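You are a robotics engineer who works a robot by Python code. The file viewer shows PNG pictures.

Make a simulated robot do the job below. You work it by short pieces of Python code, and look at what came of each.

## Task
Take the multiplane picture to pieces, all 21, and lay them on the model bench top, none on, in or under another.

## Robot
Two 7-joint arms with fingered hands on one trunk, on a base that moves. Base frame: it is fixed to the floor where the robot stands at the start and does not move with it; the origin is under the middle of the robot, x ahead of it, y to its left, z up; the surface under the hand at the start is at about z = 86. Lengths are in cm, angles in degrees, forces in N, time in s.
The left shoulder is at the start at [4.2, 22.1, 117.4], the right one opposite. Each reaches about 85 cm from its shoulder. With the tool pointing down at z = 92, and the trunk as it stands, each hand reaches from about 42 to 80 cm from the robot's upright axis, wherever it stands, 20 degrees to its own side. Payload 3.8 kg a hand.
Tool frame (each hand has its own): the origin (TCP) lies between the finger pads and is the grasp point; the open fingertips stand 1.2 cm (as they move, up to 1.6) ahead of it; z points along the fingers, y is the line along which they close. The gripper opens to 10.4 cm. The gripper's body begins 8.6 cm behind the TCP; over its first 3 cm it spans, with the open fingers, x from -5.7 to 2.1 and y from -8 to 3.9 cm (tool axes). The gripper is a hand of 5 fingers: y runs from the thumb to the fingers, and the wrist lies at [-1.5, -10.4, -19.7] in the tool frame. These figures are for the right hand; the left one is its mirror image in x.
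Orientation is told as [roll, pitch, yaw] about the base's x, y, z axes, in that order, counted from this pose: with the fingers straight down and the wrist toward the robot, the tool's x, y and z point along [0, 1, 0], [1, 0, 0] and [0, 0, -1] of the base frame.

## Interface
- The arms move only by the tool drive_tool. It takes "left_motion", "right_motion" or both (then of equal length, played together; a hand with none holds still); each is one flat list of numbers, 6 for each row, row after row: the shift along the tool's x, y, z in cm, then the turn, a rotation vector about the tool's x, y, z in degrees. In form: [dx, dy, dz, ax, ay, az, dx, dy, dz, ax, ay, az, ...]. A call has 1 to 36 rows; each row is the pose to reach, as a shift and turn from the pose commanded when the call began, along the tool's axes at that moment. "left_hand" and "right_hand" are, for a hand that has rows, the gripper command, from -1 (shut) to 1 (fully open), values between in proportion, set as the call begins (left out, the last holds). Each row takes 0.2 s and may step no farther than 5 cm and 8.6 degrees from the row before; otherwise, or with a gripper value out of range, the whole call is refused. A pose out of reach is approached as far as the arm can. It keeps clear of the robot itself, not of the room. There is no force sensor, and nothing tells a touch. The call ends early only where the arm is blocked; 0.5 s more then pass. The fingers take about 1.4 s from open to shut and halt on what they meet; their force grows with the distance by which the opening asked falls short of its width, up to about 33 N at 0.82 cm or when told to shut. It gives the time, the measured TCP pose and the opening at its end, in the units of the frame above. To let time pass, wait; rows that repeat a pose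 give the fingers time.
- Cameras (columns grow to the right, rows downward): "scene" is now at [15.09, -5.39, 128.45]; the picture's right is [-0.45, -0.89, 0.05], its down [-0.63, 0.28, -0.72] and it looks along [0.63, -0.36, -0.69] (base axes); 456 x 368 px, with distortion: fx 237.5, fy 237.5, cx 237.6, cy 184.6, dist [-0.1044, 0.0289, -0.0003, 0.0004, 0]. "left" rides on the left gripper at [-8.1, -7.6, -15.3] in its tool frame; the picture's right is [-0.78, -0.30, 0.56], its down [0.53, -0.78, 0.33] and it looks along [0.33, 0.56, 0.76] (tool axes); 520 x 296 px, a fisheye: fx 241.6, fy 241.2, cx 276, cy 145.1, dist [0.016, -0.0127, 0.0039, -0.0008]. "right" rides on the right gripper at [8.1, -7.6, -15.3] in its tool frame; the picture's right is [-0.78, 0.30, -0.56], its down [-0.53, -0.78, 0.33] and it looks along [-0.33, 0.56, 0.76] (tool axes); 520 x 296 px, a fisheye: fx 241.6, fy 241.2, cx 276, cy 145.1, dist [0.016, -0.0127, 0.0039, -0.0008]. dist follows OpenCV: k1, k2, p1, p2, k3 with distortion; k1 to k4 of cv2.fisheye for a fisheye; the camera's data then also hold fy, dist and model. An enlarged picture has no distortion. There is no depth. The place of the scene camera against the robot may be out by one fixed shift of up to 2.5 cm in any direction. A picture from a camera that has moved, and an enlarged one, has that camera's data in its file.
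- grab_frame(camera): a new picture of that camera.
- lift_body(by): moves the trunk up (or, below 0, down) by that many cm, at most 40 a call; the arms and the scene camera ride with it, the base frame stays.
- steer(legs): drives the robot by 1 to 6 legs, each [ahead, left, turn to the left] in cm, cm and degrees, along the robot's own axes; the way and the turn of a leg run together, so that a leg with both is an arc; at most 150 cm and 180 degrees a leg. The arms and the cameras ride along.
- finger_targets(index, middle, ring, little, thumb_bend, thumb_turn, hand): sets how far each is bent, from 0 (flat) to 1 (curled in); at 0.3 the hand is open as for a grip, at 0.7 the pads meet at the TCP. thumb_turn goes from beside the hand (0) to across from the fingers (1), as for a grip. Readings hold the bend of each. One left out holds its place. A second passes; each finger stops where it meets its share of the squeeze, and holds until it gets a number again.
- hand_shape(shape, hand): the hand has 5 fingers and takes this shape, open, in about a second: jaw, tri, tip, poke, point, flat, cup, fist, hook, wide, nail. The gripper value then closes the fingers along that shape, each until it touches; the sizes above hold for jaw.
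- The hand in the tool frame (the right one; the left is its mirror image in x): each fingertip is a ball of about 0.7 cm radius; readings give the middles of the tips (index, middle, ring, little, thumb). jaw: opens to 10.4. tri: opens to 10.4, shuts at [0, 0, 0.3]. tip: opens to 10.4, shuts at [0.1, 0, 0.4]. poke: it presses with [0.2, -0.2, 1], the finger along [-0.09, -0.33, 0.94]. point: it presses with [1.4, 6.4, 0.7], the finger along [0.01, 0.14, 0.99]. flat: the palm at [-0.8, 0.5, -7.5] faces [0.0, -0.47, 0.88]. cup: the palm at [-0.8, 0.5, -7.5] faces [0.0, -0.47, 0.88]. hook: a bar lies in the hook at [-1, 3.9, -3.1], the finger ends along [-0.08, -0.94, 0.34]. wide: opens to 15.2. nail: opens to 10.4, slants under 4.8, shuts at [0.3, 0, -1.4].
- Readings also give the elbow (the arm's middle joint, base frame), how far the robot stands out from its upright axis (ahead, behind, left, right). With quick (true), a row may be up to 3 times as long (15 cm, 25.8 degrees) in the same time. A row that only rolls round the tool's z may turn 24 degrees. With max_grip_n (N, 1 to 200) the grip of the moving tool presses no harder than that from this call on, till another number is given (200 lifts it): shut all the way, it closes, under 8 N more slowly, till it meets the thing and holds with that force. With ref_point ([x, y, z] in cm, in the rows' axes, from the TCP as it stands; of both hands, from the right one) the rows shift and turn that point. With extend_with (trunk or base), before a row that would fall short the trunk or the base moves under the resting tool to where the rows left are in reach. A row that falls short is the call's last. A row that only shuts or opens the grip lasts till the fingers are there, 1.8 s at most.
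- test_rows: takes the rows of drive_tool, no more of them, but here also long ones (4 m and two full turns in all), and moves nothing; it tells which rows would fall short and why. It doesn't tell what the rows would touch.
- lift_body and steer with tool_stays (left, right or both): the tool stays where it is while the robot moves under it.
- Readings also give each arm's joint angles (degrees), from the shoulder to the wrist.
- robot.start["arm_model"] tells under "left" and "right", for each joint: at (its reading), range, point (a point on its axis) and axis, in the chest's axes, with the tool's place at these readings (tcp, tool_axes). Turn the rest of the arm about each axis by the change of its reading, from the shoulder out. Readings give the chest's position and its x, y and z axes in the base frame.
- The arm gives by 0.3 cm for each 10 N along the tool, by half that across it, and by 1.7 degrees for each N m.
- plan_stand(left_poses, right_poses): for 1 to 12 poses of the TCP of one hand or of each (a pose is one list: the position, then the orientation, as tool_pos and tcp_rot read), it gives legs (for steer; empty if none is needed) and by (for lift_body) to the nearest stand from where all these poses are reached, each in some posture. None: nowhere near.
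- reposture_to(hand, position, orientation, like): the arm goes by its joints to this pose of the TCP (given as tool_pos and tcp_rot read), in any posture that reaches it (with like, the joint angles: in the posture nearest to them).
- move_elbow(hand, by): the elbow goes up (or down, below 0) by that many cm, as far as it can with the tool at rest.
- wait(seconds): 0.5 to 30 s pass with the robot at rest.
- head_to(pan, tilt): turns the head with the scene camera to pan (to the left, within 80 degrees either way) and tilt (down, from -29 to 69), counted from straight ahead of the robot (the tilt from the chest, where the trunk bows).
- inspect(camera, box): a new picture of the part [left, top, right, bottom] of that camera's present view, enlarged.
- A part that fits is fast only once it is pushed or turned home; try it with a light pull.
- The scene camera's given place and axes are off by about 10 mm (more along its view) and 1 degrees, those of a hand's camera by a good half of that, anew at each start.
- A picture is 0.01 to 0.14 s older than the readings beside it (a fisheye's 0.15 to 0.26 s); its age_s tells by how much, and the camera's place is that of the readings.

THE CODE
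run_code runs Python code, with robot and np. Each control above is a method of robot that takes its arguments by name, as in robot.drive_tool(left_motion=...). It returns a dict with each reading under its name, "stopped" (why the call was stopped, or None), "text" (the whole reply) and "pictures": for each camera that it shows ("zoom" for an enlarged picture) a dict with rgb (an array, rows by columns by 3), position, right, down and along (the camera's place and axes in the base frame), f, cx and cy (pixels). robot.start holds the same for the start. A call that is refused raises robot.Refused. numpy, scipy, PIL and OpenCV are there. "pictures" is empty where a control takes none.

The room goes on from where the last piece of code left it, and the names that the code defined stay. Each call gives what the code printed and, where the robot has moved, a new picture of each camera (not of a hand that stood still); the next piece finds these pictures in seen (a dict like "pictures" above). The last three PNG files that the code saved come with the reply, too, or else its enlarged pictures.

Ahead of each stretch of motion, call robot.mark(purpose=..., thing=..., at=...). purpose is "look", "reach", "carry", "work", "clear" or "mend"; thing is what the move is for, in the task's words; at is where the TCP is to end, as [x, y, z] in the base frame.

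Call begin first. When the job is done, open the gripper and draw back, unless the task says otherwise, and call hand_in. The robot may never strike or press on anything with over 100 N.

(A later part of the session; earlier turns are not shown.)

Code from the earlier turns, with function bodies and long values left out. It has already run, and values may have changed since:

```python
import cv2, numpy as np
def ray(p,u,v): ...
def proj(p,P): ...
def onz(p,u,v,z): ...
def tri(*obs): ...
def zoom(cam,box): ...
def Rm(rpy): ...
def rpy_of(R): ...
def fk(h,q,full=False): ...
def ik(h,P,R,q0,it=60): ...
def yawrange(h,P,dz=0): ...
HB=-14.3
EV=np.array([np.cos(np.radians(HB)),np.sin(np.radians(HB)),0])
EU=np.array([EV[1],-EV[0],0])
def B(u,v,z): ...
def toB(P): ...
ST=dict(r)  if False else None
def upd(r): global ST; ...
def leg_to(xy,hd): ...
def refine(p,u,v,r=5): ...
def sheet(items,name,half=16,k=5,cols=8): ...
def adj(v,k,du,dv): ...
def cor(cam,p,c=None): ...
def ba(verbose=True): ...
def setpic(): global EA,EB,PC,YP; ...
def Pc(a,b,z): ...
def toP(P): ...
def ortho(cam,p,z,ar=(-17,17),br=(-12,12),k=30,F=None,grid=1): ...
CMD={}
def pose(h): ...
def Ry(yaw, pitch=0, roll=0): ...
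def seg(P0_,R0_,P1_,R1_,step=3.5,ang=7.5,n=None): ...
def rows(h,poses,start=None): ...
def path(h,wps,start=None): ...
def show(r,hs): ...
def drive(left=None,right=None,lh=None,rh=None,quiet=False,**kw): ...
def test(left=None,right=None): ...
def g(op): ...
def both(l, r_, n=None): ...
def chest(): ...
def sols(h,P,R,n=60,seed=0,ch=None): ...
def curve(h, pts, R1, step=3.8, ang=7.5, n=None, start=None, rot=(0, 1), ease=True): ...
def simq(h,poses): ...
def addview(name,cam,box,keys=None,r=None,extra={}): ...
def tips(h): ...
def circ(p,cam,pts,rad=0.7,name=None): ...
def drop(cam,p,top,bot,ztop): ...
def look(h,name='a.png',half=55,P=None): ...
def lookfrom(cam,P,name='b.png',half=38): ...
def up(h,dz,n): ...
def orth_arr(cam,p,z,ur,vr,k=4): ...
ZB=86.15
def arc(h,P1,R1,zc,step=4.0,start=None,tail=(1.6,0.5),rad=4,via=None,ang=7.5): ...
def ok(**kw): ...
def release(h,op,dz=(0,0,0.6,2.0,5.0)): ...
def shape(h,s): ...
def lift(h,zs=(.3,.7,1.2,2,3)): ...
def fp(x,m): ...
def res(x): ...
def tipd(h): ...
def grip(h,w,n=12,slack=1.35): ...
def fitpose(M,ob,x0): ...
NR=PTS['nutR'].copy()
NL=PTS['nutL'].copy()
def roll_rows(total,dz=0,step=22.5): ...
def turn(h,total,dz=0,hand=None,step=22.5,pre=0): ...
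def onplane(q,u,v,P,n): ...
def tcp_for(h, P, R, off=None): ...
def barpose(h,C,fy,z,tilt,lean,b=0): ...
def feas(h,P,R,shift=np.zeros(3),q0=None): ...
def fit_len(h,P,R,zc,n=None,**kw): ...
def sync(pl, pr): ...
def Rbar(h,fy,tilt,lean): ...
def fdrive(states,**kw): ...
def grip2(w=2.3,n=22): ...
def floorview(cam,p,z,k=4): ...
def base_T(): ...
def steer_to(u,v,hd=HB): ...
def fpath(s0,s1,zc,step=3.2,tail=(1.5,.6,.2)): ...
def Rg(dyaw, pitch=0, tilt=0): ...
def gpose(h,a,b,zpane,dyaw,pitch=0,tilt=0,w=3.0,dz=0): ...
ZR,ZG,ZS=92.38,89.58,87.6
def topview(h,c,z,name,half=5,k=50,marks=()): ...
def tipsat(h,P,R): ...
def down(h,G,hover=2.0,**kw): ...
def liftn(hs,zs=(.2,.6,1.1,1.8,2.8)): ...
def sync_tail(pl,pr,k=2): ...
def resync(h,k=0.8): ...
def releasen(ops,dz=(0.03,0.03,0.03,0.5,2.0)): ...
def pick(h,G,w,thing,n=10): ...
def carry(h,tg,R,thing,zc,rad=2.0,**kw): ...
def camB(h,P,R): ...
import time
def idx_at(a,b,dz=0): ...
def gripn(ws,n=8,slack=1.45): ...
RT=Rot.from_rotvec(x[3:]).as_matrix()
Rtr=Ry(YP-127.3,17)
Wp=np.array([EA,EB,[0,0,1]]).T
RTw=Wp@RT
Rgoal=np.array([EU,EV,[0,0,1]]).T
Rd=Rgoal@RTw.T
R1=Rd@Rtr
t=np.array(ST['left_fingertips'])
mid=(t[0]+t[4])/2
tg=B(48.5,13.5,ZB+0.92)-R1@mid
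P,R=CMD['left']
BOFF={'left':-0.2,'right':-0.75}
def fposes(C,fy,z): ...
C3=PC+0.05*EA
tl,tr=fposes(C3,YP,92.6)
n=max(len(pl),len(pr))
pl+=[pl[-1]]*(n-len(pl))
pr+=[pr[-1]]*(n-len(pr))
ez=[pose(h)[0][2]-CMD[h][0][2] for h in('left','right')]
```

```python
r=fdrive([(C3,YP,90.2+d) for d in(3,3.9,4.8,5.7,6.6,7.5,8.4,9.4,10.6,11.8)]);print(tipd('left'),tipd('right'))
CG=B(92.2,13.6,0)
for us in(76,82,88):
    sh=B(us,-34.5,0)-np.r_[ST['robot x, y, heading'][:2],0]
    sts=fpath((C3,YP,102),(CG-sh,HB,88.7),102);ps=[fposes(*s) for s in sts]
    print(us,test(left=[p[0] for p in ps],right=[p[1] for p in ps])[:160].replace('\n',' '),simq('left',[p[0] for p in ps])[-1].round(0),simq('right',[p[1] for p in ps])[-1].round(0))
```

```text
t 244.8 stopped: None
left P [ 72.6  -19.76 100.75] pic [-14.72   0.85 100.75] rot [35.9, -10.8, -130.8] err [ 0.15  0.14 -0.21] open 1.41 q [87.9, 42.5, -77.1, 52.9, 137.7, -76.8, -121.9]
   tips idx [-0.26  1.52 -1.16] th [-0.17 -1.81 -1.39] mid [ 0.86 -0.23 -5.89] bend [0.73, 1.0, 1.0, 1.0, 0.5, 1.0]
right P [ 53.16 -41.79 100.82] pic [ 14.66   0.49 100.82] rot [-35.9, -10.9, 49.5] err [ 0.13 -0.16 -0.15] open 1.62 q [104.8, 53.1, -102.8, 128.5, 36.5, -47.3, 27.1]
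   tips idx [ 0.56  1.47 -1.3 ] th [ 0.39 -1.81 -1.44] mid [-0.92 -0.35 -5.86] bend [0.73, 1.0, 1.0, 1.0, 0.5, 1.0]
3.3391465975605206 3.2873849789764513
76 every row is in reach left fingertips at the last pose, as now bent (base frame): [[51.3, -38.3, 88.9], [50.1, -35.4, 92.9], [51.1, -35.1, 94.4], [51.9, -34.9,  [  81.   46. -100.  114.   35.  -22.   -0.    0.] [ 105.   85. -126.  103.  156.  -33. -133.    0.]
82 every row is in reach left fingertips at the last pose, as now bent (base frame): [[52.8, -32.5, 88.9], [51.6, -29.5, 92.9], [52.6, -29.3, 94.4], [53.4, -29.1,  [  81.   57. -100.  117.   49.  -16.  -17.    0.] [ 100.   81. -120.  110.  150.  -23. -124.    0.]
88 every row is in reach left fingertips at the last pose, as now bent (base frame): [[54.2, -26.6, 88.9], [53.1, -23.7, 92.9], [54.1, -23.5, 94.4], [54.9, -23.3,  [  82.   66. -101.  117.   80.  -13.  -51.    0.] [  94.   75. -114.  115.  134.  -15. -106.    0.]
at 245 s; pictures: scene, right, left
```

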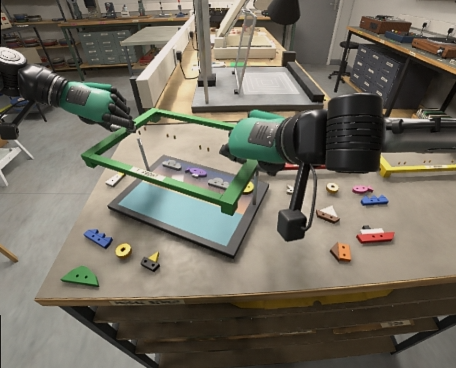

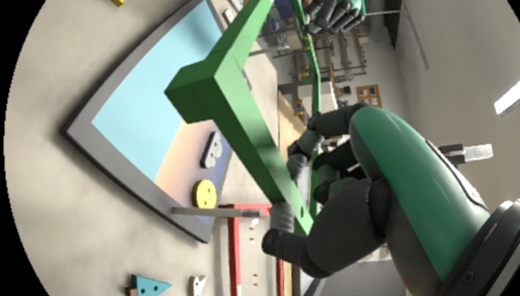

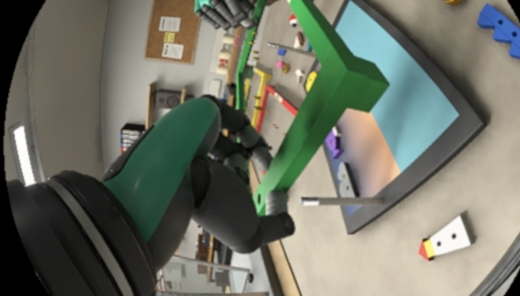

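```python
robot.mark(purpose='carry',thing='green frame 1',at=list(fposes(CG,HB,88.8)[1][0]))
Rz,t,dy=steer_to(86,-43)
s0=(Rz@C3+t,YP+dy,102.0)
sts=fpath(s0,(CG,HB,90.0),102,tail=None,step=2.8)
print([toB(s[0]).round(1).tolist()+[round(s[1])] for s in sts])
ps=[fposes(*s) for s in sts];print(simq('left',[p[0] for p in ps])[-1].round(0),simq('right',[p[1] for p in ps])[-1].round(0))
r=fdrive(sts);print(tipd('left'),tipd('right'))
zs_=lookfrom('scene',B(92,15,88),name='c.png',half=110)
```

```text
leg [ -9.2 -52.9   0.3] at [ 85.82 -43.09   0.  ] -14.3 None 248.5 dy 0.14
[[81.1, 13.5, 102.0, -36], [83.7, 13.5, 102.0, -32], [86.3, 13.6, 102.0, -27], [88.9, 13.6, 101.6, -23], [91.0, 13.6, 100.2, -19], [92.0, 13.6, 97.8, -17], [92.2, 13.6, 95.2, -16], [92.2, 13.6, 92.6, -15], [92.2, 13.6, 90.0, -14]]
[ 85.  52. -99.  99. 105. -17. -71.   0.] [  87.   65. -102.   95.  143.  -26. -112.    0.]
t 250.7 stopped: None
left P [ 41.25 -78.53  88.89] pic [50.27 15.45 88.89] rot [35.8, -10.9, -104.5] err [ 0.15 -0.04 -0.07] open 1.4 q [83.2, 52.1, -96.7, 97.8, 105.4, -17.9, -72.0]
   tips idx [-0.47  1.53 -1.22] th [-0.32 -1.88 -1.41] mid [ 0.86 -0.23 -5.89] bend [0.73, 1.0, 1.0, 1.0, 0.5, 1.0]
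right P [  33.66 -106.93   88.71] pic [76.74 28.23 88.71] rot [-36.2, -10.8, 75.8] err [ 0.27 -0.34 -0.26] open 1.54 q [84.3, 65.1, -98.4, 94.0, 140.5, -27.0, -111.5]
   tips idx [ 0.3   1.47 -1.38] th [ 0.34 -1.76 -1.46] mid [-0.92 -0.35 -5.86] bend [0.73, 1.0, 1.0, 1.0, 0.5, 1.0]
3.4185815772042063 3.2312381527829235
at 251 s; pictures: scene, right, left, c.png
```

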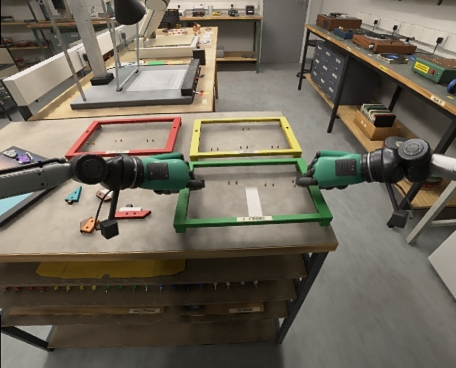

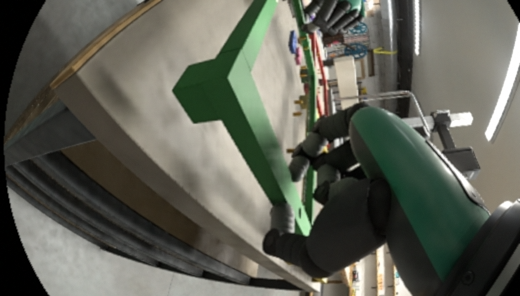

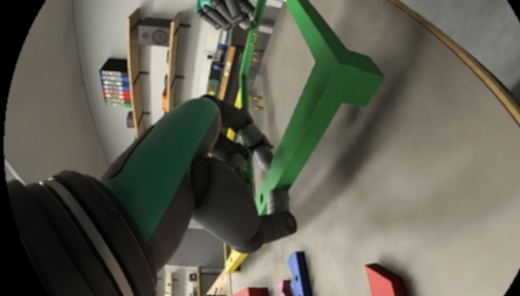

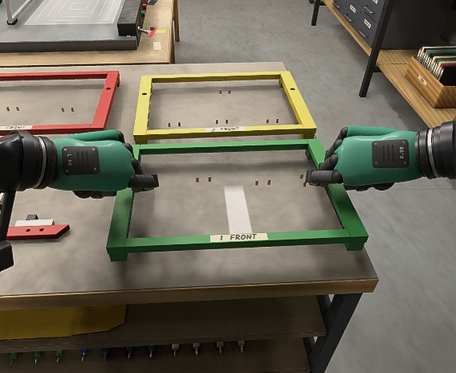

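```python
q=cor('scene',zs_);print([toB(onz(q,*uv,z_)) for uv,z_ in[((107,246),90.6),((368,236),90.6),((134,145),89.7),((320,139),89.7),((378,279),ZB)]])
r=fdrive([(CG,HB,z_) for z_ in(89.5,89.1,88.85,88.7)])
ez=[pose(h)[0][2]-CMD[h][0][2] for h in('left','right')];print(ez)
zl=lookfrom('left',B(77,3.5,87),half=45,name='a.png');zr=lookfrom('right',B(107,3.5,87),half=45,name='b.png')
```

```text
[array([76.5 ,  2.71, 90.6 ]), array([108.18,   2.53,  90.6 ]), array([77.64, 24.01, 89.7 ]), array([108.23,  24.07,  89.7 ]), array([109.52,  -0.72,  86.15])]
t 251.7 stopped: None
left P [ 41.2  -78.5   87.97] pic [50.28 15.39 87.97] rot [36.1, -11.1, -104.6] err [ 0.1  -0.01  0.31] open 1.37 q [81.1, 51.6, -96.0, 96.9, 105.8, -17.0, -73.9]
   tips idx [-0.47  1.53 -1.22] th [-0.32 -1.77 -1.44] mid [ 0.86 -0.23 -5.89] bend [0.73, 1.0, 1.0, 1.0, 0.5, 1.0]
right P [  33.68 -106.89   87.81] pic [76.7  28.22 87.81] rot [-36.6, -11.0, 76.0] err [ 0.29 -0.3   0.14] open 1.55 q [81.7, 64.5, -97.0, 92.9, 141.6, -26.5, -114.0]
   tips idx [ 0.3   1.47 -1.38] th [ 0.34 -1.76 -1.46] mid [-0.92 -0.35 -5.86] bend [0.73, 1.0, 1.0, 1.0, 0.5, 1.0]
[np.float64(0.3067431021517564), np.float64(0.13520338251817066)]
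at 252 s; pictures: scene, right, left, a.png, b.png
```

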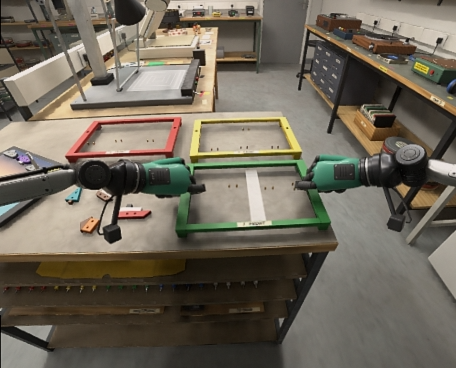

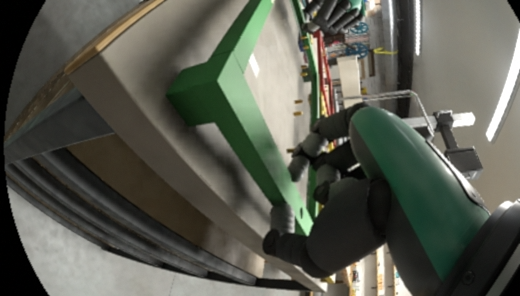

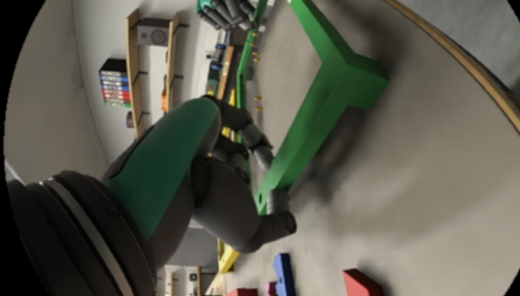

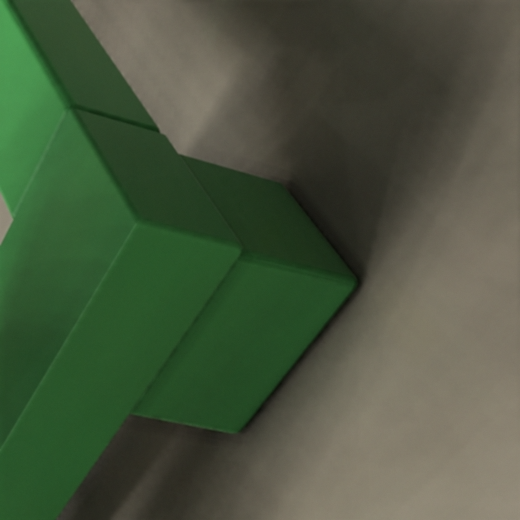

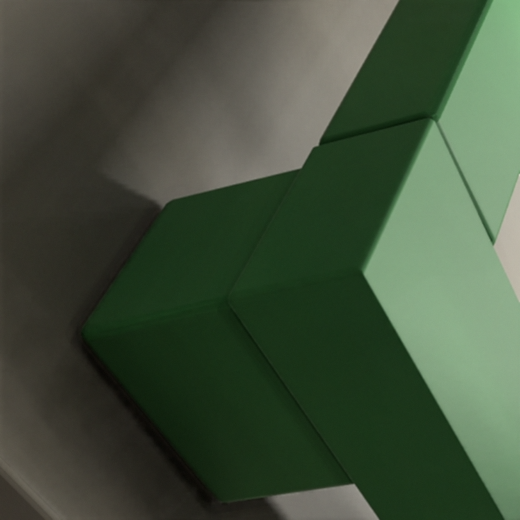

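```python
robot.mark(purpose='clear',thing='green frame 1',at=list(CMD['right'][0]+[0,0,4]))
r=fdrive([(CG,HB,z_) for z_ in(88.9,88.9,88.9,88.9,89.4,90.6,93)],lh=g(3.4),rh=g(3.4),quiet=True);resync('left');resync('right')
def leaned(h,a,b,zp,dyaw,lean):
    R=Ry(YP+dyaw,0,lean);low=0.77*np.cos(np.radians(lean))+0.5*abs(np.sin(np.radians(lean)))
    return tcp_for(h,Pc(a,b,zp+low+0.03),R),R
gl=leaned('left',-9.2,7.25,ZS-.05,0,15);gr=leaned('right',11.07,6.85,ZS-.05,135,0)
print('left wrist',toP(gl[0]+gl[1]@[1.5,-10.4,-19.7]),'rod top in left tool',gl[1].T@(NL-gl[0]),'right',gr[1].T@(NR-gr[0]))
x,y,hh=ST['robot x, y, heading'];sh=np.array([x,y,0])-B(33,-32.5,0)
tl=(np.r_[gl[0][:2],99.5]+sh,gl[1]);tr=(np.r_[gr[0][:2],99.5]+sh,gr[1])
pl=curve('left',[CMD['left'][0]+[0,0,8],tl[0]],tl[1],ang=8.3,rot=(0.1,1));pr=curve('right',[CMD['right'][0]+[0,0,8],tr[0]],tr[1],ang=8.3,rot=(0.1,1))
pl,pr=sync(pl,pr);print(len(pl),simq('left',pl)[-1],simq('right',pr)[-1])
print(simq('left',pl+[(gl[0]+sh,gl[1])])[-1],simq('right',pr+[(gr[0]+sh,gr[1])])[-1])
print(test(left=pl+seg(*tl,gl[0]+sh,gl[1]),right=pr+seg(*tr,gr[0]+sh,gr[1]))[:300])
```

```text
left wrist [ -6.12  -3.07 106.5 ] rod top in left tool [ 7.72 -4.33 -8.91] right [  5.63  -0.08 -10.83]
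9 [ 106.57   32.65 -103.34   78.72   71.75  -54.45   23.85    0.  ] [ 104.84   20.03 -104.92   53.68  140.35  -78.28  -82.22    0.01]
[  95.98   29.8  -108.91   74.68   61.19  -43.4    31.98    0.  ] [  92.64   16.97 -107.16   48.03  138.5   -70.59  -90.72    0.  ]
every row is in reach
left fingertips at the last pose, as now bent (base frame): [[52.5, -78.5, 88.5], [50.5, -76.5, 92.0], [51.1, -75.3, 93.1], [51.7, -74.5, 94.1], [48.7, -75.3, 88.6]]
right fingertips at the last pose, as now bent (base frame): [[36.9, -89.4, 88.2], [38.2, -92.1, 91.5], [39.9, -
at 254 s; pictures: scene, right, left
```

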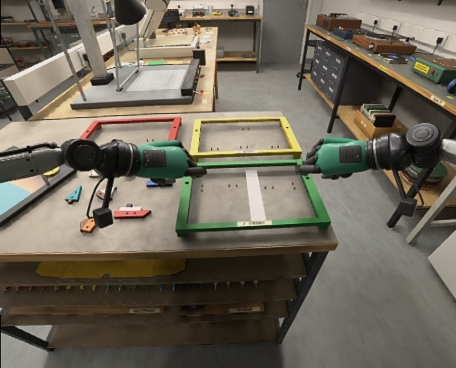

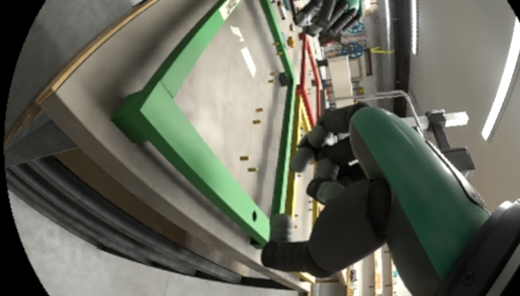

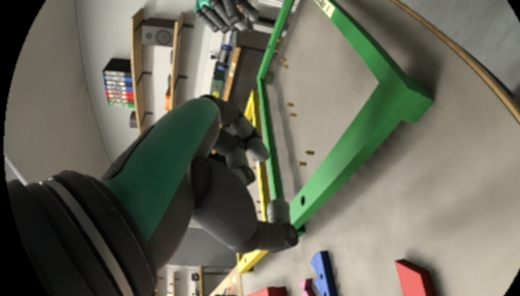

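```python
robot.mark(purpose='reach',thing='left cloud and sun figures',at=list(gr[0]))
r=drive(left=pl,right=pr,lh=g(3.4),rh=g(4.75),quiet=True)
if r['stopped'] is None:
    steer_to(33,-32.8);resync('left');resync('right')
    pl=curve('left',[gl[0]+[0,0,11],gl[0]+[0,0,1.9]],gl[1],n=4);pr=curve('right',[gr[0]+[0,0,11],gr[0]+[0,0,1.9]],gr[1],n=4)
    if ok(left=pl,right=pr):
        r=drive(left=pl,right=pr);resync('left');resync('right')
        topview('left',(-9.5,7),88.58,'a.png',marks=tipsat('left',*gl));topview('right',(10.5,6.5),88.58,'b.png',marks=tipsat('right',*gr))
```

```text
leg [10.2 52.8  0.1] at [ 33.76 -32.67   0.  ] -14.7 None 259.4 dy -0.15
t 261.3 stopped: None
left P [ 74.15 -27.92  88.93] pic [-9.55  7.35 88.93] rot [15.1, -0.1, -40.9] err [-0.13 -0.18 -0.06] open 3.44 q [96.0, 31.2, -105.5, 76.0, 61.4, -46.0, 29.6]
   tips idx [-0.17  2.46 -1.31] th [-0.21 -2.56 -1.54] mid [ 0.93 -0.41 -4.61] bend [0.68, 0.93, 0.95, 0.96, 0.48, 1.0]
right P [ 60.58 -43.21  88.8 ] pic [10.89  7.04 88.8 ] rot [-0.1, 0.0, 94.4] err [ 0.05 -0.09  0.02] open 4.77 q [93.7, 17.2, -104.9, 48.7, 136.7, -72.1, -88.8]
   tips idx [ 0.12  3.04 -1.35] th [ 0.06 -3.16 -1.3 ] mid [-0.89 -0.36 -4.66] bend [0.6, 0.93, 0.95, 0.96, 0.39, 1.0]
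at 261 s; pictures: scene, right, left, a.png, b.png
```

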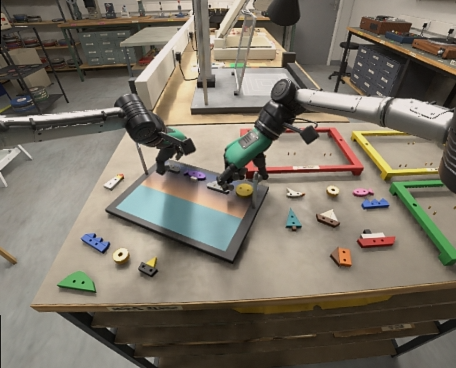

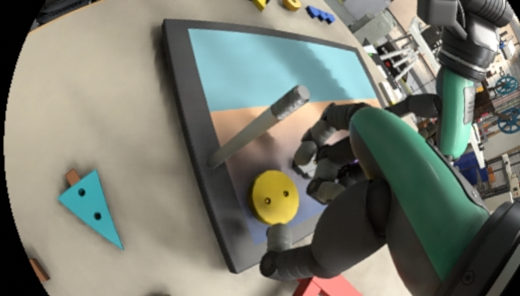

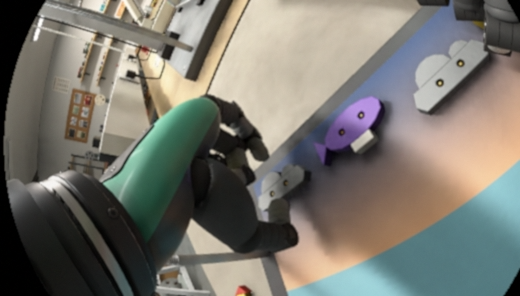

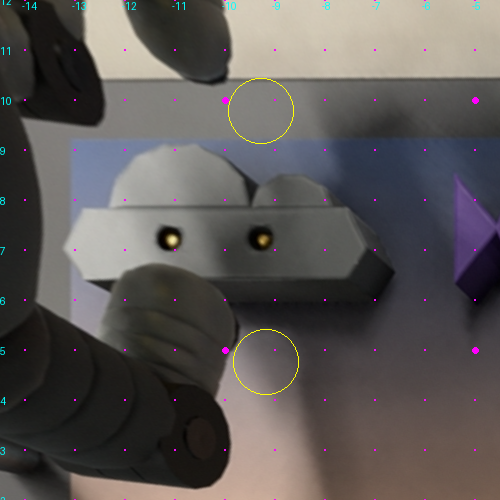

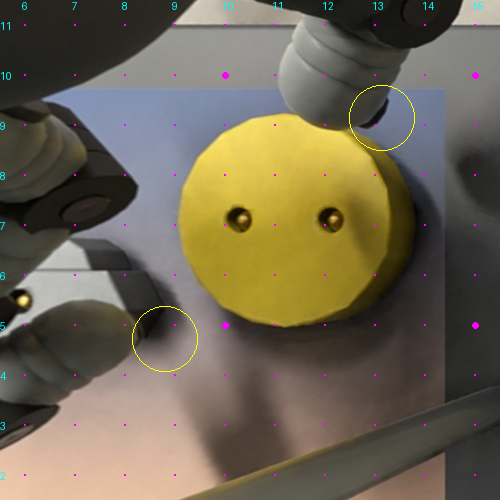

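```python
gl=leaned('left',-9.25,7.45,ZS-.05,0,15);gr=leaned('right',11.2,7.07,ZS-.05,135,0)
r=drive(left=[(gl[0]+[0,0,z_],gl[1]) for z_ in(1,.3,0)],right=[(gr[0]+[0,0,z_],gr[1]) for z_ in(1,.3,0)])
good=gripn({'left':2.05,'right':4.24},8)
look('left',half=45,name='c.png')
if good:
    robot.mark(purpose='work',thing='left cloud and sun figures',at=list(CMD['right'][0]+[0,0,2]))
    liftn(['left','right'],(.2,.6,1.1,1.8))
time.sleep(1)
look('left',half=45,name='a.png');look('right',half=55,name='b.png');
```

```text
t 262.2 stopped: None
left P [ 74.49 -27.78  87.1 ] pic [-9.88  7.51 87.1 ] rot [15.1, -0.1, -40.5] err [0.02 0.05 0.01] open 3.45 q [93.8, 30.1, -105.6, 73.5, 60.0, -44.5, 30.2]
   tips idx [-0.11  2.42 -1.46] th [-0.21 -2.56 -1.54] mid [ 0.93 -0.41 -4.61] bend [0.68, 0.93, 0.95, 0.96, 0.48, 1.0]
right P [ 60.59 -43.25  86.97] pic [10.92  7.08 86.97] rot [-0.1, -0.1, 94.3] err [-0.02  0.11  0.09] open 4.74 q [91.5, 16.4, -104.5, 46.6, 135.9, -71.7, -90.5]
   tips idx [ 0.12  3.04 -1.35] th [ 0.06 -3.16 -1.3 ] mid [-0.89 -0.36 -4.66] bend [0.6, 0.93, 0.95, 0.96, 0.39, 1.0]
t 263.5 stopped: None
left P [ 74.5  -27.78  87.09] pic [-9.88  7.52 87.09] rot [15.1, -0.1, -40.4] err [0.03 0.05 0.  ] open 1.7 q [93.8, 30.1, -105.6, 73.6, 60.1, -44.5, 30.3]
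   tips idx [-0.35  1.33 -1.4 ] th [-0.17 -1.83 -1.45] mid [ 0.91 -0.46 -4.77] bend [0.73, 0.93, 0.95, 0.96, 0.5, 1.0]
right P [ 60.6  -43.29  86.88] pic [10.94  7.11 86.88] rot [0.0, -0.1, 94.4] err [-0.01  0.07  0.  ] open 3.62 q [91.4, 16.3, -104.4, 46.5, 136.0, -71.8, -90.5]
   tips idx [ 0.2   2.46 -1.36] th [ 0.09 -2.69 -1.54] mid [-0.94 -0.4  -5.29] bend [0.68, 0.97, 0.98, 1.0, 0.45, 1.0]
left [-9.19  8.85 88.35] [-9.33  5.69 88.44] dist 3.17
right [ 9.35  5.23 88.24] [12.9   8.96 88.42] dist 5.15
lifted None {'left': 3.15, 'right': 5.07}
at 265 s; pictures: scene, right, left, c.png, a.png, b.png
```

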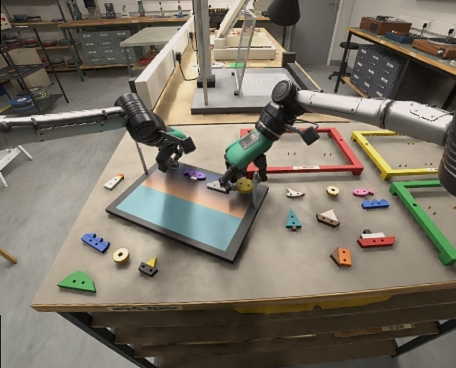

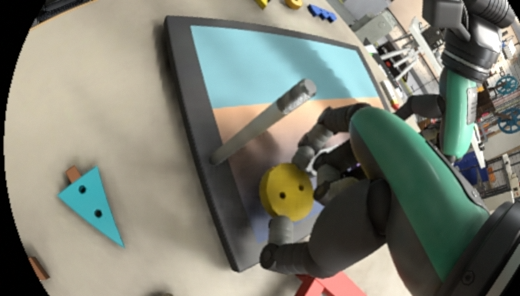

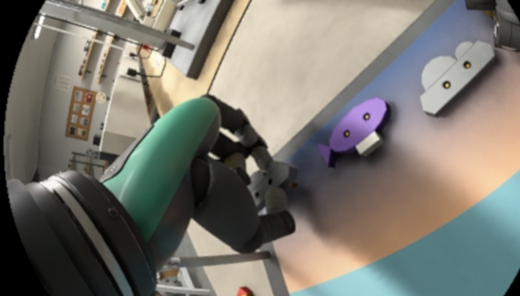

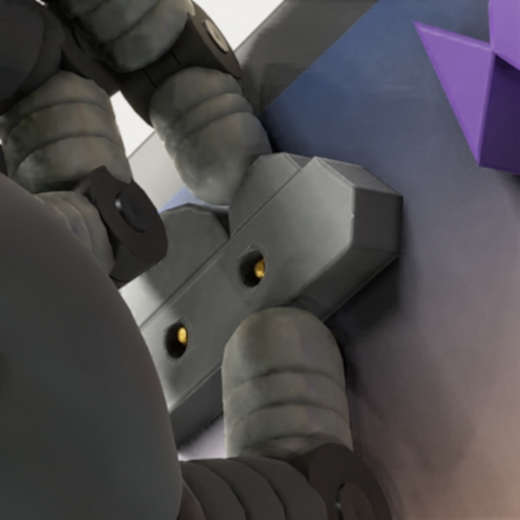

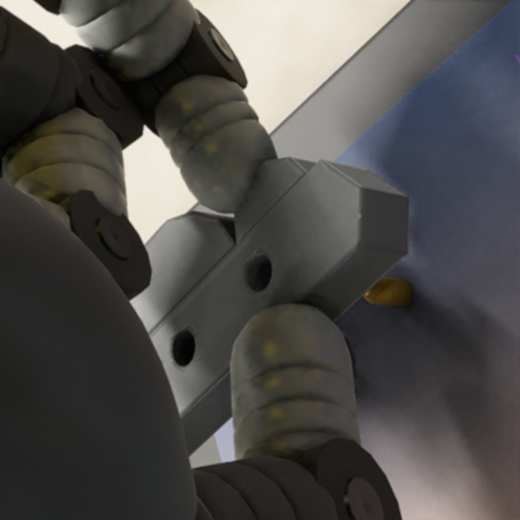

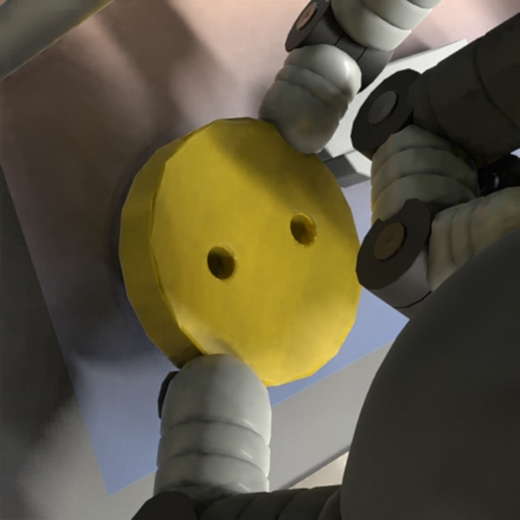

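```python
tl=(Pc(9.2,-16.6,87.09-ZS+ZB-.02),gl[1]);tr=(B(66.3,4.0,86.88-ZS+ZB),Ry(HB+90))
pl=arc('left',*tl,91.5,rad=2.5,step=3.5);pr=arc('right',*tr,99,rad=1.8,step=4)
pl,pr=sync_tail(pl,pr);print(np.array([np.r_[toP(a[0]),toP(b[0])] for a,b in zip(pl,pr)]));print(simq('left',pl)[-1],simq('right',pr)[-1])
robot.mark(purpose='carry',thing='left cloud and sun figures',at=list(tr[0]))
if ok(left=pl,right=pr):
    r=drive(left=pl,right=pr);print(tipd('left'),tipd('right'))
    look('left',half=55,name='a.png');look('right',half=60,name='b.png')
```

```text
[[ -9.05   6.55  90.85  10.99   7.17  92.63]
 [ -7.69   4.83  91.45  10.99   7.17  96.59]
 [ -6.12   2.83  91.5   13.17   6.77  99.  ]
 [ -4.54   0.82  91.5   17.06   6.05  99.  ]
 [ -2.96  -1.18  91.5   20.94   5.33  99.  ]
 [ -1.38  -3.18  91.5   24.83   4.62  99.  ]
 [  0.2   -5.19  91.5   28.72   3.9   99.  ]
 [  1.78  -7.19  91.5   32.61   3.18  99.  ]
 [  3.36  -9.2   91.5   36.49   2.47  99.  ]
 [  4.94 -11.2   91.5   40.38   1.75  99.  ]
 [  6.52 -13.21  91.5   44.21   1.04  98.69]
 [  8.   -15.08  91.04  44.83   0.93  94.94]
 [  9.05 -16.41  89.74  44.83   0.93  90.98]
 [  9.2  -16.6   87.22  44.83   0.93  87.03]
 [  9.2  -16.6   86.12  44.83   0.93  85.93]
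 [  9.2  -16.6   85.62  44.83   0.93  85.43]]
[  92.62   42.26 -114.27  137.02   27.53  -78.65   77.07    0.01] [ 104.07   86.98 -119.06  106.73  123.89  -61.56  -86.62    0.01]
t 268.5 stopped: None
left P [ 43.89 -26.55  85.68] pic [  9.16 -16.47  85.68] rot [15.0, 0.0, -40.4] err [ 0.12 -0.05  0.06] open 1.57 q [93.6, 41.9, -114.6, 137.0, 28.3, -78.6, 77.7]
   tips idx [-0.32  1.4  -1.4 ] th [-0.28 -1.6  -1.58] mid [ 0.93 -0.22 -5.82] bend [0.73, 1.0, 1.0, 1.0, 0.5, 1.0]
right P [ 33.98 -64.89  85.51] pic [44.68  1.04 85.51] rot [-0.1, 0.2, 75.6] err [0.18 0.04 0.08] open 3.58 q [101.8, 87.1, -116.2, 107.2, 123.3, -61.7, -85.9]
   tips idx [ 0.2   2.46 -1.36] th [ 0.21 -2.61 -1.45] mid [-0.98 -0.3  -5.94] bend [0.67, 1.0, 1.0, 1.0, 0.46, 1.0]
3.0056613249000628 5.070808614018084
at 269 s; pictures: scene, right, left, a.png, b.png
```

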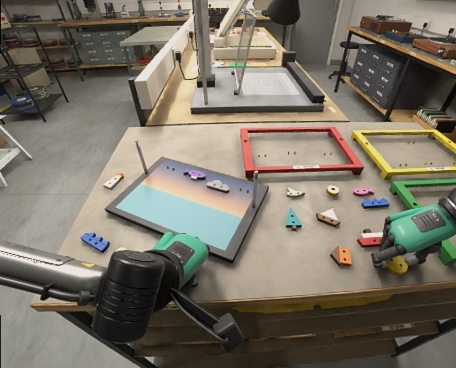

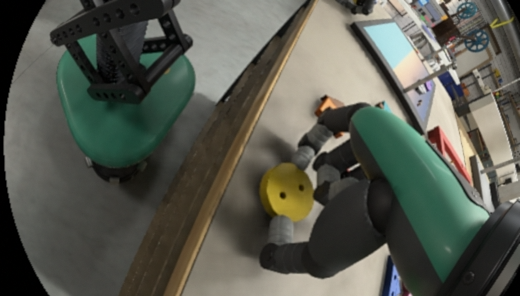

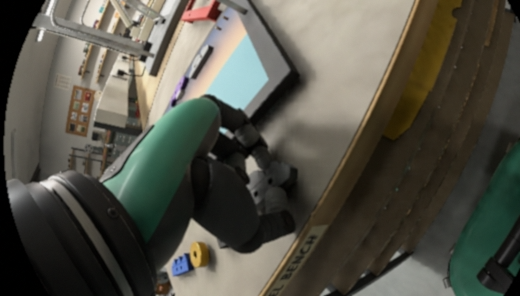

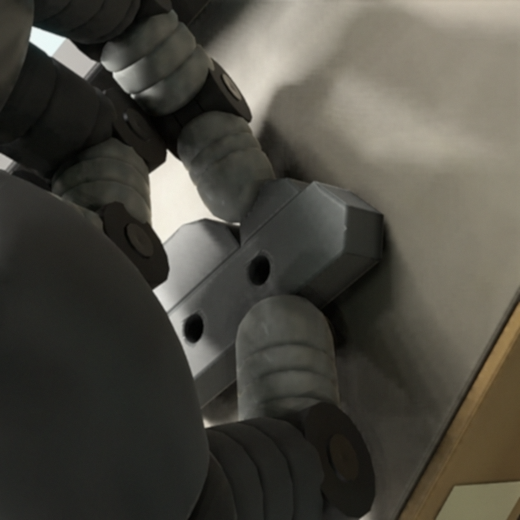

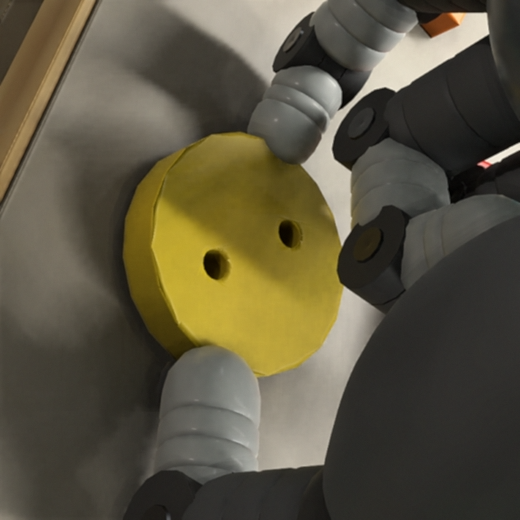

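```python
robot.mark(purpose='clear',thing='left cloud and sun figures',at=list(CMD['right'][0]+[0,0,2]))
releasen({'left':3.3,'right':4.78})
gr=leaned('right',5.75,5.6,ZS-.05,0,0)
robot.mark(purpose='reach',thing='right cloud figure',at=list(gr[0]))
pr=arc('right',gr[0]+[0,0,1.9],gr[1],99.2,tail=None,rad=2.5,ang=8.3)
pl=curve('left',[CMD['left'][0]+[0,0,14],B(2,12,106)],Ry(HB-15),step=3.5);pl+=[pl[-1]]*(len(pr)-len(pl));print(len(pl),len(pr),simq('right',pr)[-1])
print(np.array([toP(p) for p,_ in pr]))
if ok(left=pl,right=pr):
    r=drive(left=pl,right=pr,rh=g(3.4));resync('right');resync('left')
    topview('right',(4,6),88.58,'a.png',marks=tipsat('right',*gr));topview('right',(-2,7),88.58,'b.png')
```

```text
left released 4.86 [0.03 0.04 0.09]
right released 6.22 [-0.03  0.01 -0.03]
18 18 [ 100.25    9.83 -110.3    79.27   59.83  -77.5   104.17    0.  ]
[[44.84  0.9  91.38]
 [44.84  0.9  95.36]
 [43.81  1.03 98.88]
 [40.87  1.39 99.2 ]
 [37.88  1.76 99.2 ]
 [34.89  2.13 99.2 ]
 [31.9   2.49 99.2 ]
 [28.91  2.86 99.2 ]
 [25.92  3.23 99.2 ]
 [22.93  3.6  99.2 ]
 [19.94  3.96 99.2 ]
 [16.95  4.33 99.2 ]
 [13.96  4.7  99.2 ]
 [10.97  5.07 99.2 ]
 [ 7.99  5.43 99.17]
 [ 5.97  5.68 96.73]
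 [ 5.97  5.68 92.76]
 [ 5.97  5.68 88.78]]
t 275.0 stopped: None
left P [ 57.65  -4.59 105.95] pic [-16.46 -20.38 105.95] rot [-0.1, -0.1, -29.2] err [ 0.22  0.01 -0.05] open 3.26 q [111.8, 91.0, -90.2, 124.3, 85.9, -67.6, 20.6]
   tips idx [-0.1   2.37 -1.3 ] th [-0.12 -2.48 -1.56] mid [ 0.98 -0.37 -4.68] bend [0.69, 0.93, 0.95, 0.96, 0.5, 1.0]
right P [ 62.8  -38.54  88.65] pic [ 5.9   5.68 88.65] rot [0.0, -0.3, -40.4] err [ 0.04  0.05 -0.13] open 3.39 q [103.0, 8.5, -113.8, 79.3, 62.7, -75.4, 105.6]
   tips idx [ 0.2   2.38 -1.39] th [ 0.11 -2.46 -1.59] mid [-0.87 -0.4  -4.71] bend [0.68, 0.93, 0.95, 0.96, 0.48, 1.0]
at 275 s; pictures: scene, right, left, a.png, b.png
```

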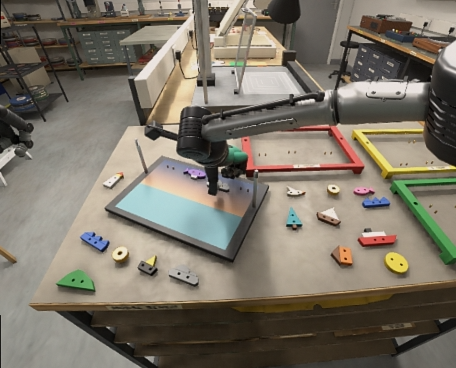

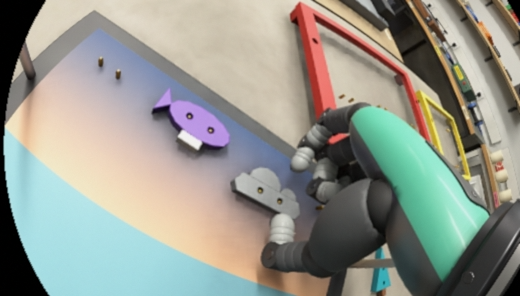

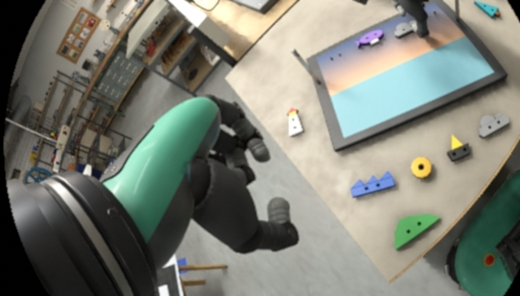

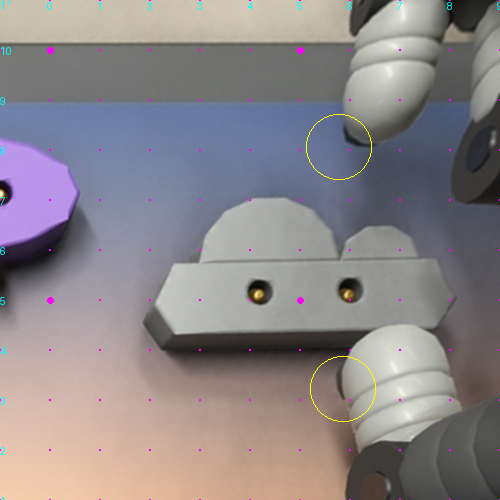

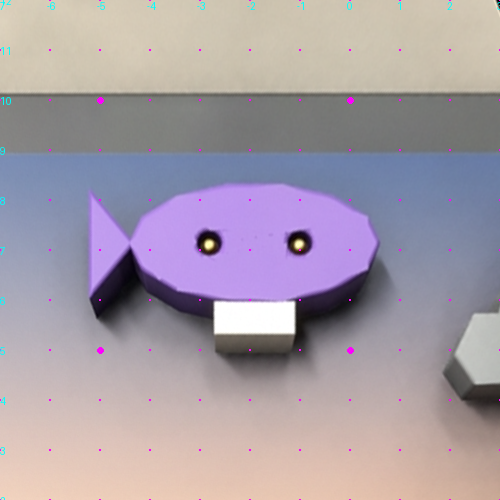

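```python
gr=leaned('right',5.9,5.45,ZS-.03,0,0)
good=pick('right',gr,2.05,'right cloud figure',n=8)
if good: carry('right',B(50.3,6.3,gr[0][2]-ZS+ZB),Ry(HB-10),'right cloud figure',99,rad=2.5)
```

```text
down err [0.11 0.12 0.07] None
t 277.6 stopped: None
right P [ 62.66 -38.54  87.  ] pic [ 6.    5.57 87.  ] rot [-0.2, 0.2, -41.1] err [0.11 0.07 0.1 ] open 1.49 q [101.2, 8.2, -114.3, 78.5, 61.7, -74.9, 106.4]
   tips idx [ 0.31  1.53 -1.33] th [ 0.24 -1.62 -1.54] mid [-0.87 -0.31 -5.23] bend [0.73, 0.96, 0.98, 0.99, 0.5, 1.0]
right [ 5.69  7.11 88.32] [ 5.74  3.96 88.54] dist 3.16
lifted None {'right': 3.14}
good True
t 282.4 stopped: None
right P [ 39.83 -49.89  85.48] pic [29.49 -4.32 85.48] rot [0.1, 0.5, -24.7] err [-0.15  0.11  0.03] open 1.41 q [104.6, 58.4, -124.9, 138.7, 33.1, -74.5, 105.1]
   tips idx [ 0.29  1.38 -1.33] th [ 0.29 -1.6  -1.53] mid [-0.9  -0.2  -5.88] bend [0.73, 1.0, 1.0, 1.0, 0.5, 1.0]
2.9867038688159226
at 282 s; pictures: scene, right, a.png, b.png
```

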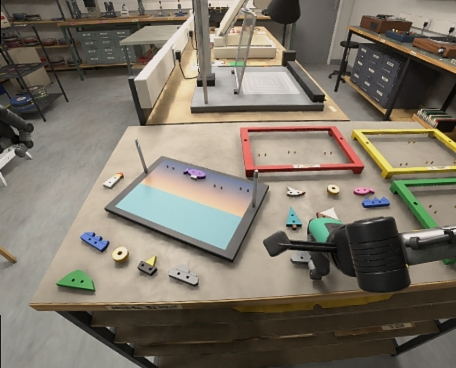

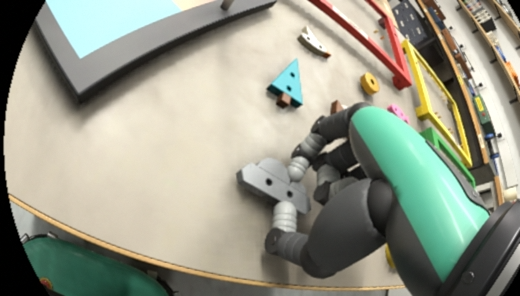

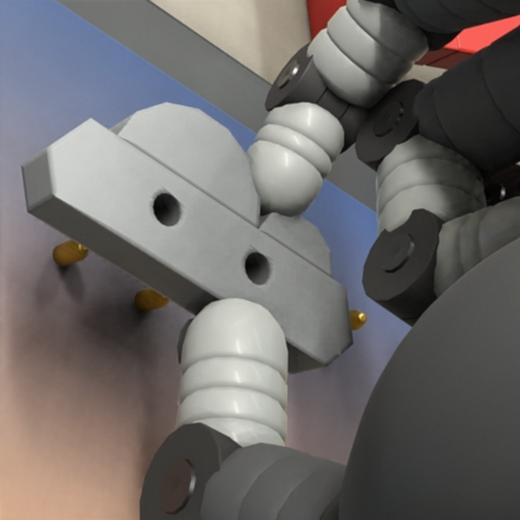

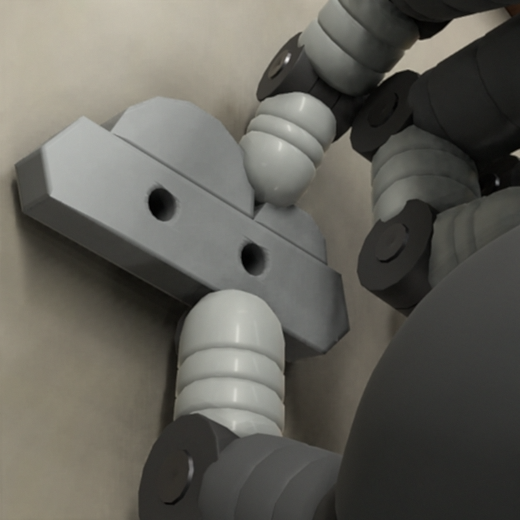

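```python
robot.mark(purpose='clear',thing='right cloud figure',at=list(CMD['right'][0]+[0,0,2]))
releasen({'right':3.4})
gr=leaned('right',-1.9,6.85,ZS-.03,0,0)
robot.mark(purpose='reach',thing='airship figure',at=list(gr[0]))
pr=arc('right',gr[0]+[0,0,1.9],gr[1],99.2,tail=None,rad=4,ang=8.3)
print(np.array([toP(p) for p,_ in pr]))
if ok(right=pr):
    r=drive(right=pr,rh=g(4.1));resync('right')
    topview('right',(-2,7),88.58,'b.png',marks=tipsat('right',*gr))
```

```text
right released 4.91 [-0.11  0.29  0.32]
[[29.36 -4.35 91.7 ]
 [29.34 -4.34 95.69]
 [27.45 -3.66 98.87]
 [23.73 -2.31 99.2 ]
 [19.98 -0.94 99.2 ]
 [16.23  0.42 99.2 ]
 [12.48  1.78 99.2 ]
 [ 8.73  3.15 99.2 ]
 [ 4.97  4.51 99.2 ]
 [ 1.23  5.87 99.13]
 [-1.49  6.86 96.77]
 [-1.68  6.93 92.79]
 [-1.68  6.93 88.8 ]]
t 288.3 stopped: None
right P [ 68.6  -33.58  88.64] pic [-1.64  6.84 88.64] rot [-0.3, -0.2, -40.5] err [-0.1   0.03 -0.16] open 4.03 q [87.5, -6.1, -93.4, 51.1, 47.0, -80.6, 89.4]
   tips idx [ 0.11  2.72 -1.43] th [ 0.06 -2.78 -1.51] mid [-0.9  -0.4  -4.67] bend [0.64, 0.93, 0.95, 0.96, 0.42, 1.0]
at 288 s; pictures: scene, right, b.png
```

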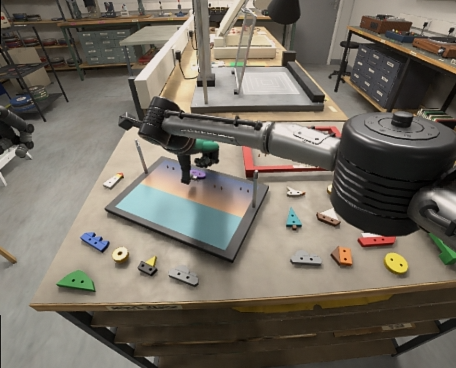

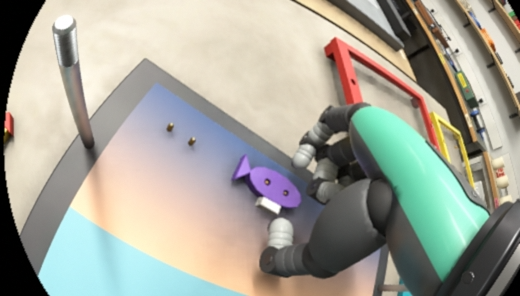

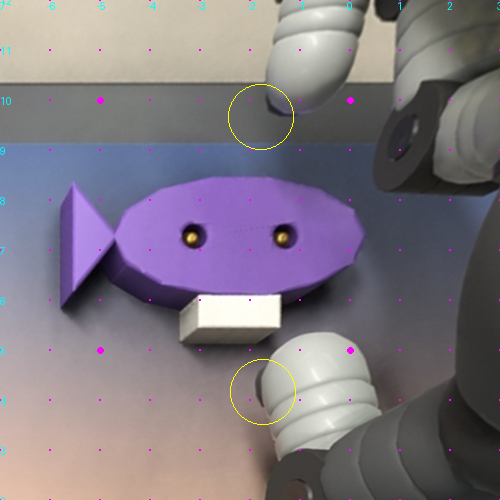

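```python
gr=leaned('right',-2.15,6.93,ZS-.03,0,0)
good=pick('right',gr,3.0,'airship figure',n=8)
if good: carry('right',B(42.3,5.2,gr[0][2]-ZS+ZB),Ry(HB-5),'airship figure',99,rad=3.5)
```

```text
down err [ 0.13 -0.02  0.08] None
t 290.7 stopped: None
right P [ 69.06 -33.48  86.94] pic [-2.01  7.12 86.94] rot [0.2, 0.0, -40.6] err [ 0.14 -0.01  0.04] open 2.48 q [85.7, -7.4, -93.7, 48.0, 46.1, -78.2, 89.2]
   tips idx [ 0.18  1.94 -1.36] th [ 0.15 -2.19 -1.55] mid [-0.85 -0.45 -5.11] bend [0.72, 0.96, 0.98, 0.99, 0.5, 1.0]
right [-2.19  9.06 88.3 ] [-2.15  4.93 88.49] dist 4.13
lifted None {'right': 4.11}
good True
t 296.0 stopped: None
right P [ 40.93 -42.    85.42] pic [22.8  -8.64 85.42] rot [0.0, 0.0, -19.4] err [ 0.04 -0.03 -0.03] open 2.45 q [80.0, 47.2, -101.1, 135.5, 28.8, -87.4, 99.4]
   tips idx [ 0.18  1.94 -1.36] th [ 0.21 -2.16 -1.58] mid [-0.92 -0.36 -5.93] bend [0.72, 1.0, 1.0, 1.0, 0.5, 1.0]
4.10600779346557
at 296 s; pictures: scene, right, a.png, b.png
```

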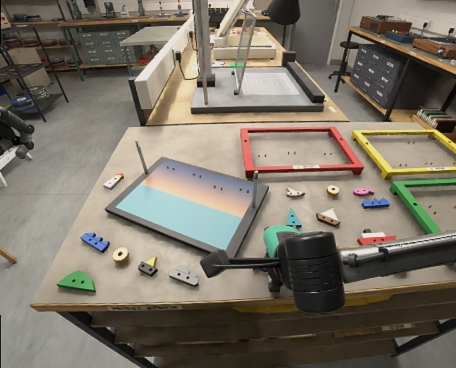

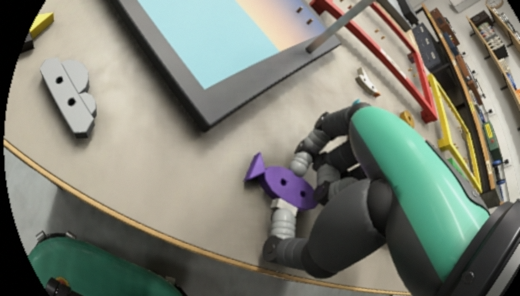

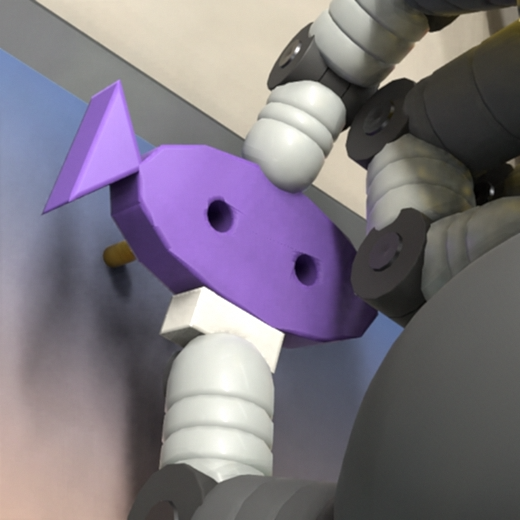

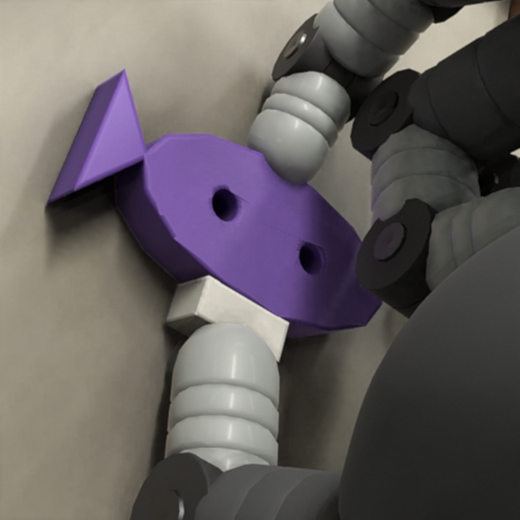

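```python
robot.mark(purpose='clear',thing='airship figure',at=list(B(76,8,112)))
releasen({'right':4.2},dz=(0.03,0.03,0.03,0.5,2.0,4.5))
pr=curve('right',[CMD['right'][0]+[0,0,20],B(76,8,112)],Ry(HB),step=4)
pl=seg(*CMD['left'],CMD['left'][0]+[0,0,4],CMD['left'][1],n=len(pr))
print(simq('right',pr)[-1])
if ok(left=pl,right=pr):
    r=drive(left=pl,right=pr,lh=1,rh=1)
za=zoom('scene',[20,120,300,320]);zb=zoom('scene',[230,110,456,310]);zc=zoom('right',[0,0,330,296])
```

```text
right released 5.71 [ 0.08 -0.14 -0.06]
[106.51 101.11 -73.94 119.1   89.52 -78.52  18.55   0.  ]
t 301.5 stopped: None
left P [ 57.43  -4.58 109.92] pic [-16.32 -20.55 109.92] rot [-0.1, -0.1, -29.2] err [-0.18  0.01 -0.04] open 9.61 q [114.1, 88.7, -86.2, 121.6, 89.6, -73.1, 20.1]
   tips idx [-0.14  5.96  0.14] th [ 0.06 -5.87  0.14] mid [ 0.98 -0.37 -4.68] bend [0.3, 0.93, 0.95, 0.96, 0.37, 0.97]
right P [ 35.33 -75.26 111.92] pic [ 51.65   8.83 111.92] rot [0.2, 0.0, -14.1] err [ 0.05  0.06 -0.08] open 10.18 q [104.2, 101.3, -71.7, 118.8, 90.2, -78.1, 18.1]
   tips idx [0.   5.86 0.2 ] th [ 0.07 -5.82  0.19] mid [-0.86 -0.36 -4.71] bend [0.3, 0.93, 0.95, 0.96, 0.32, 0.97]
at 302 s; pictures: scene, right, left, 691_zoom.png, 692_zoom.png, 693_zoom.png
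```

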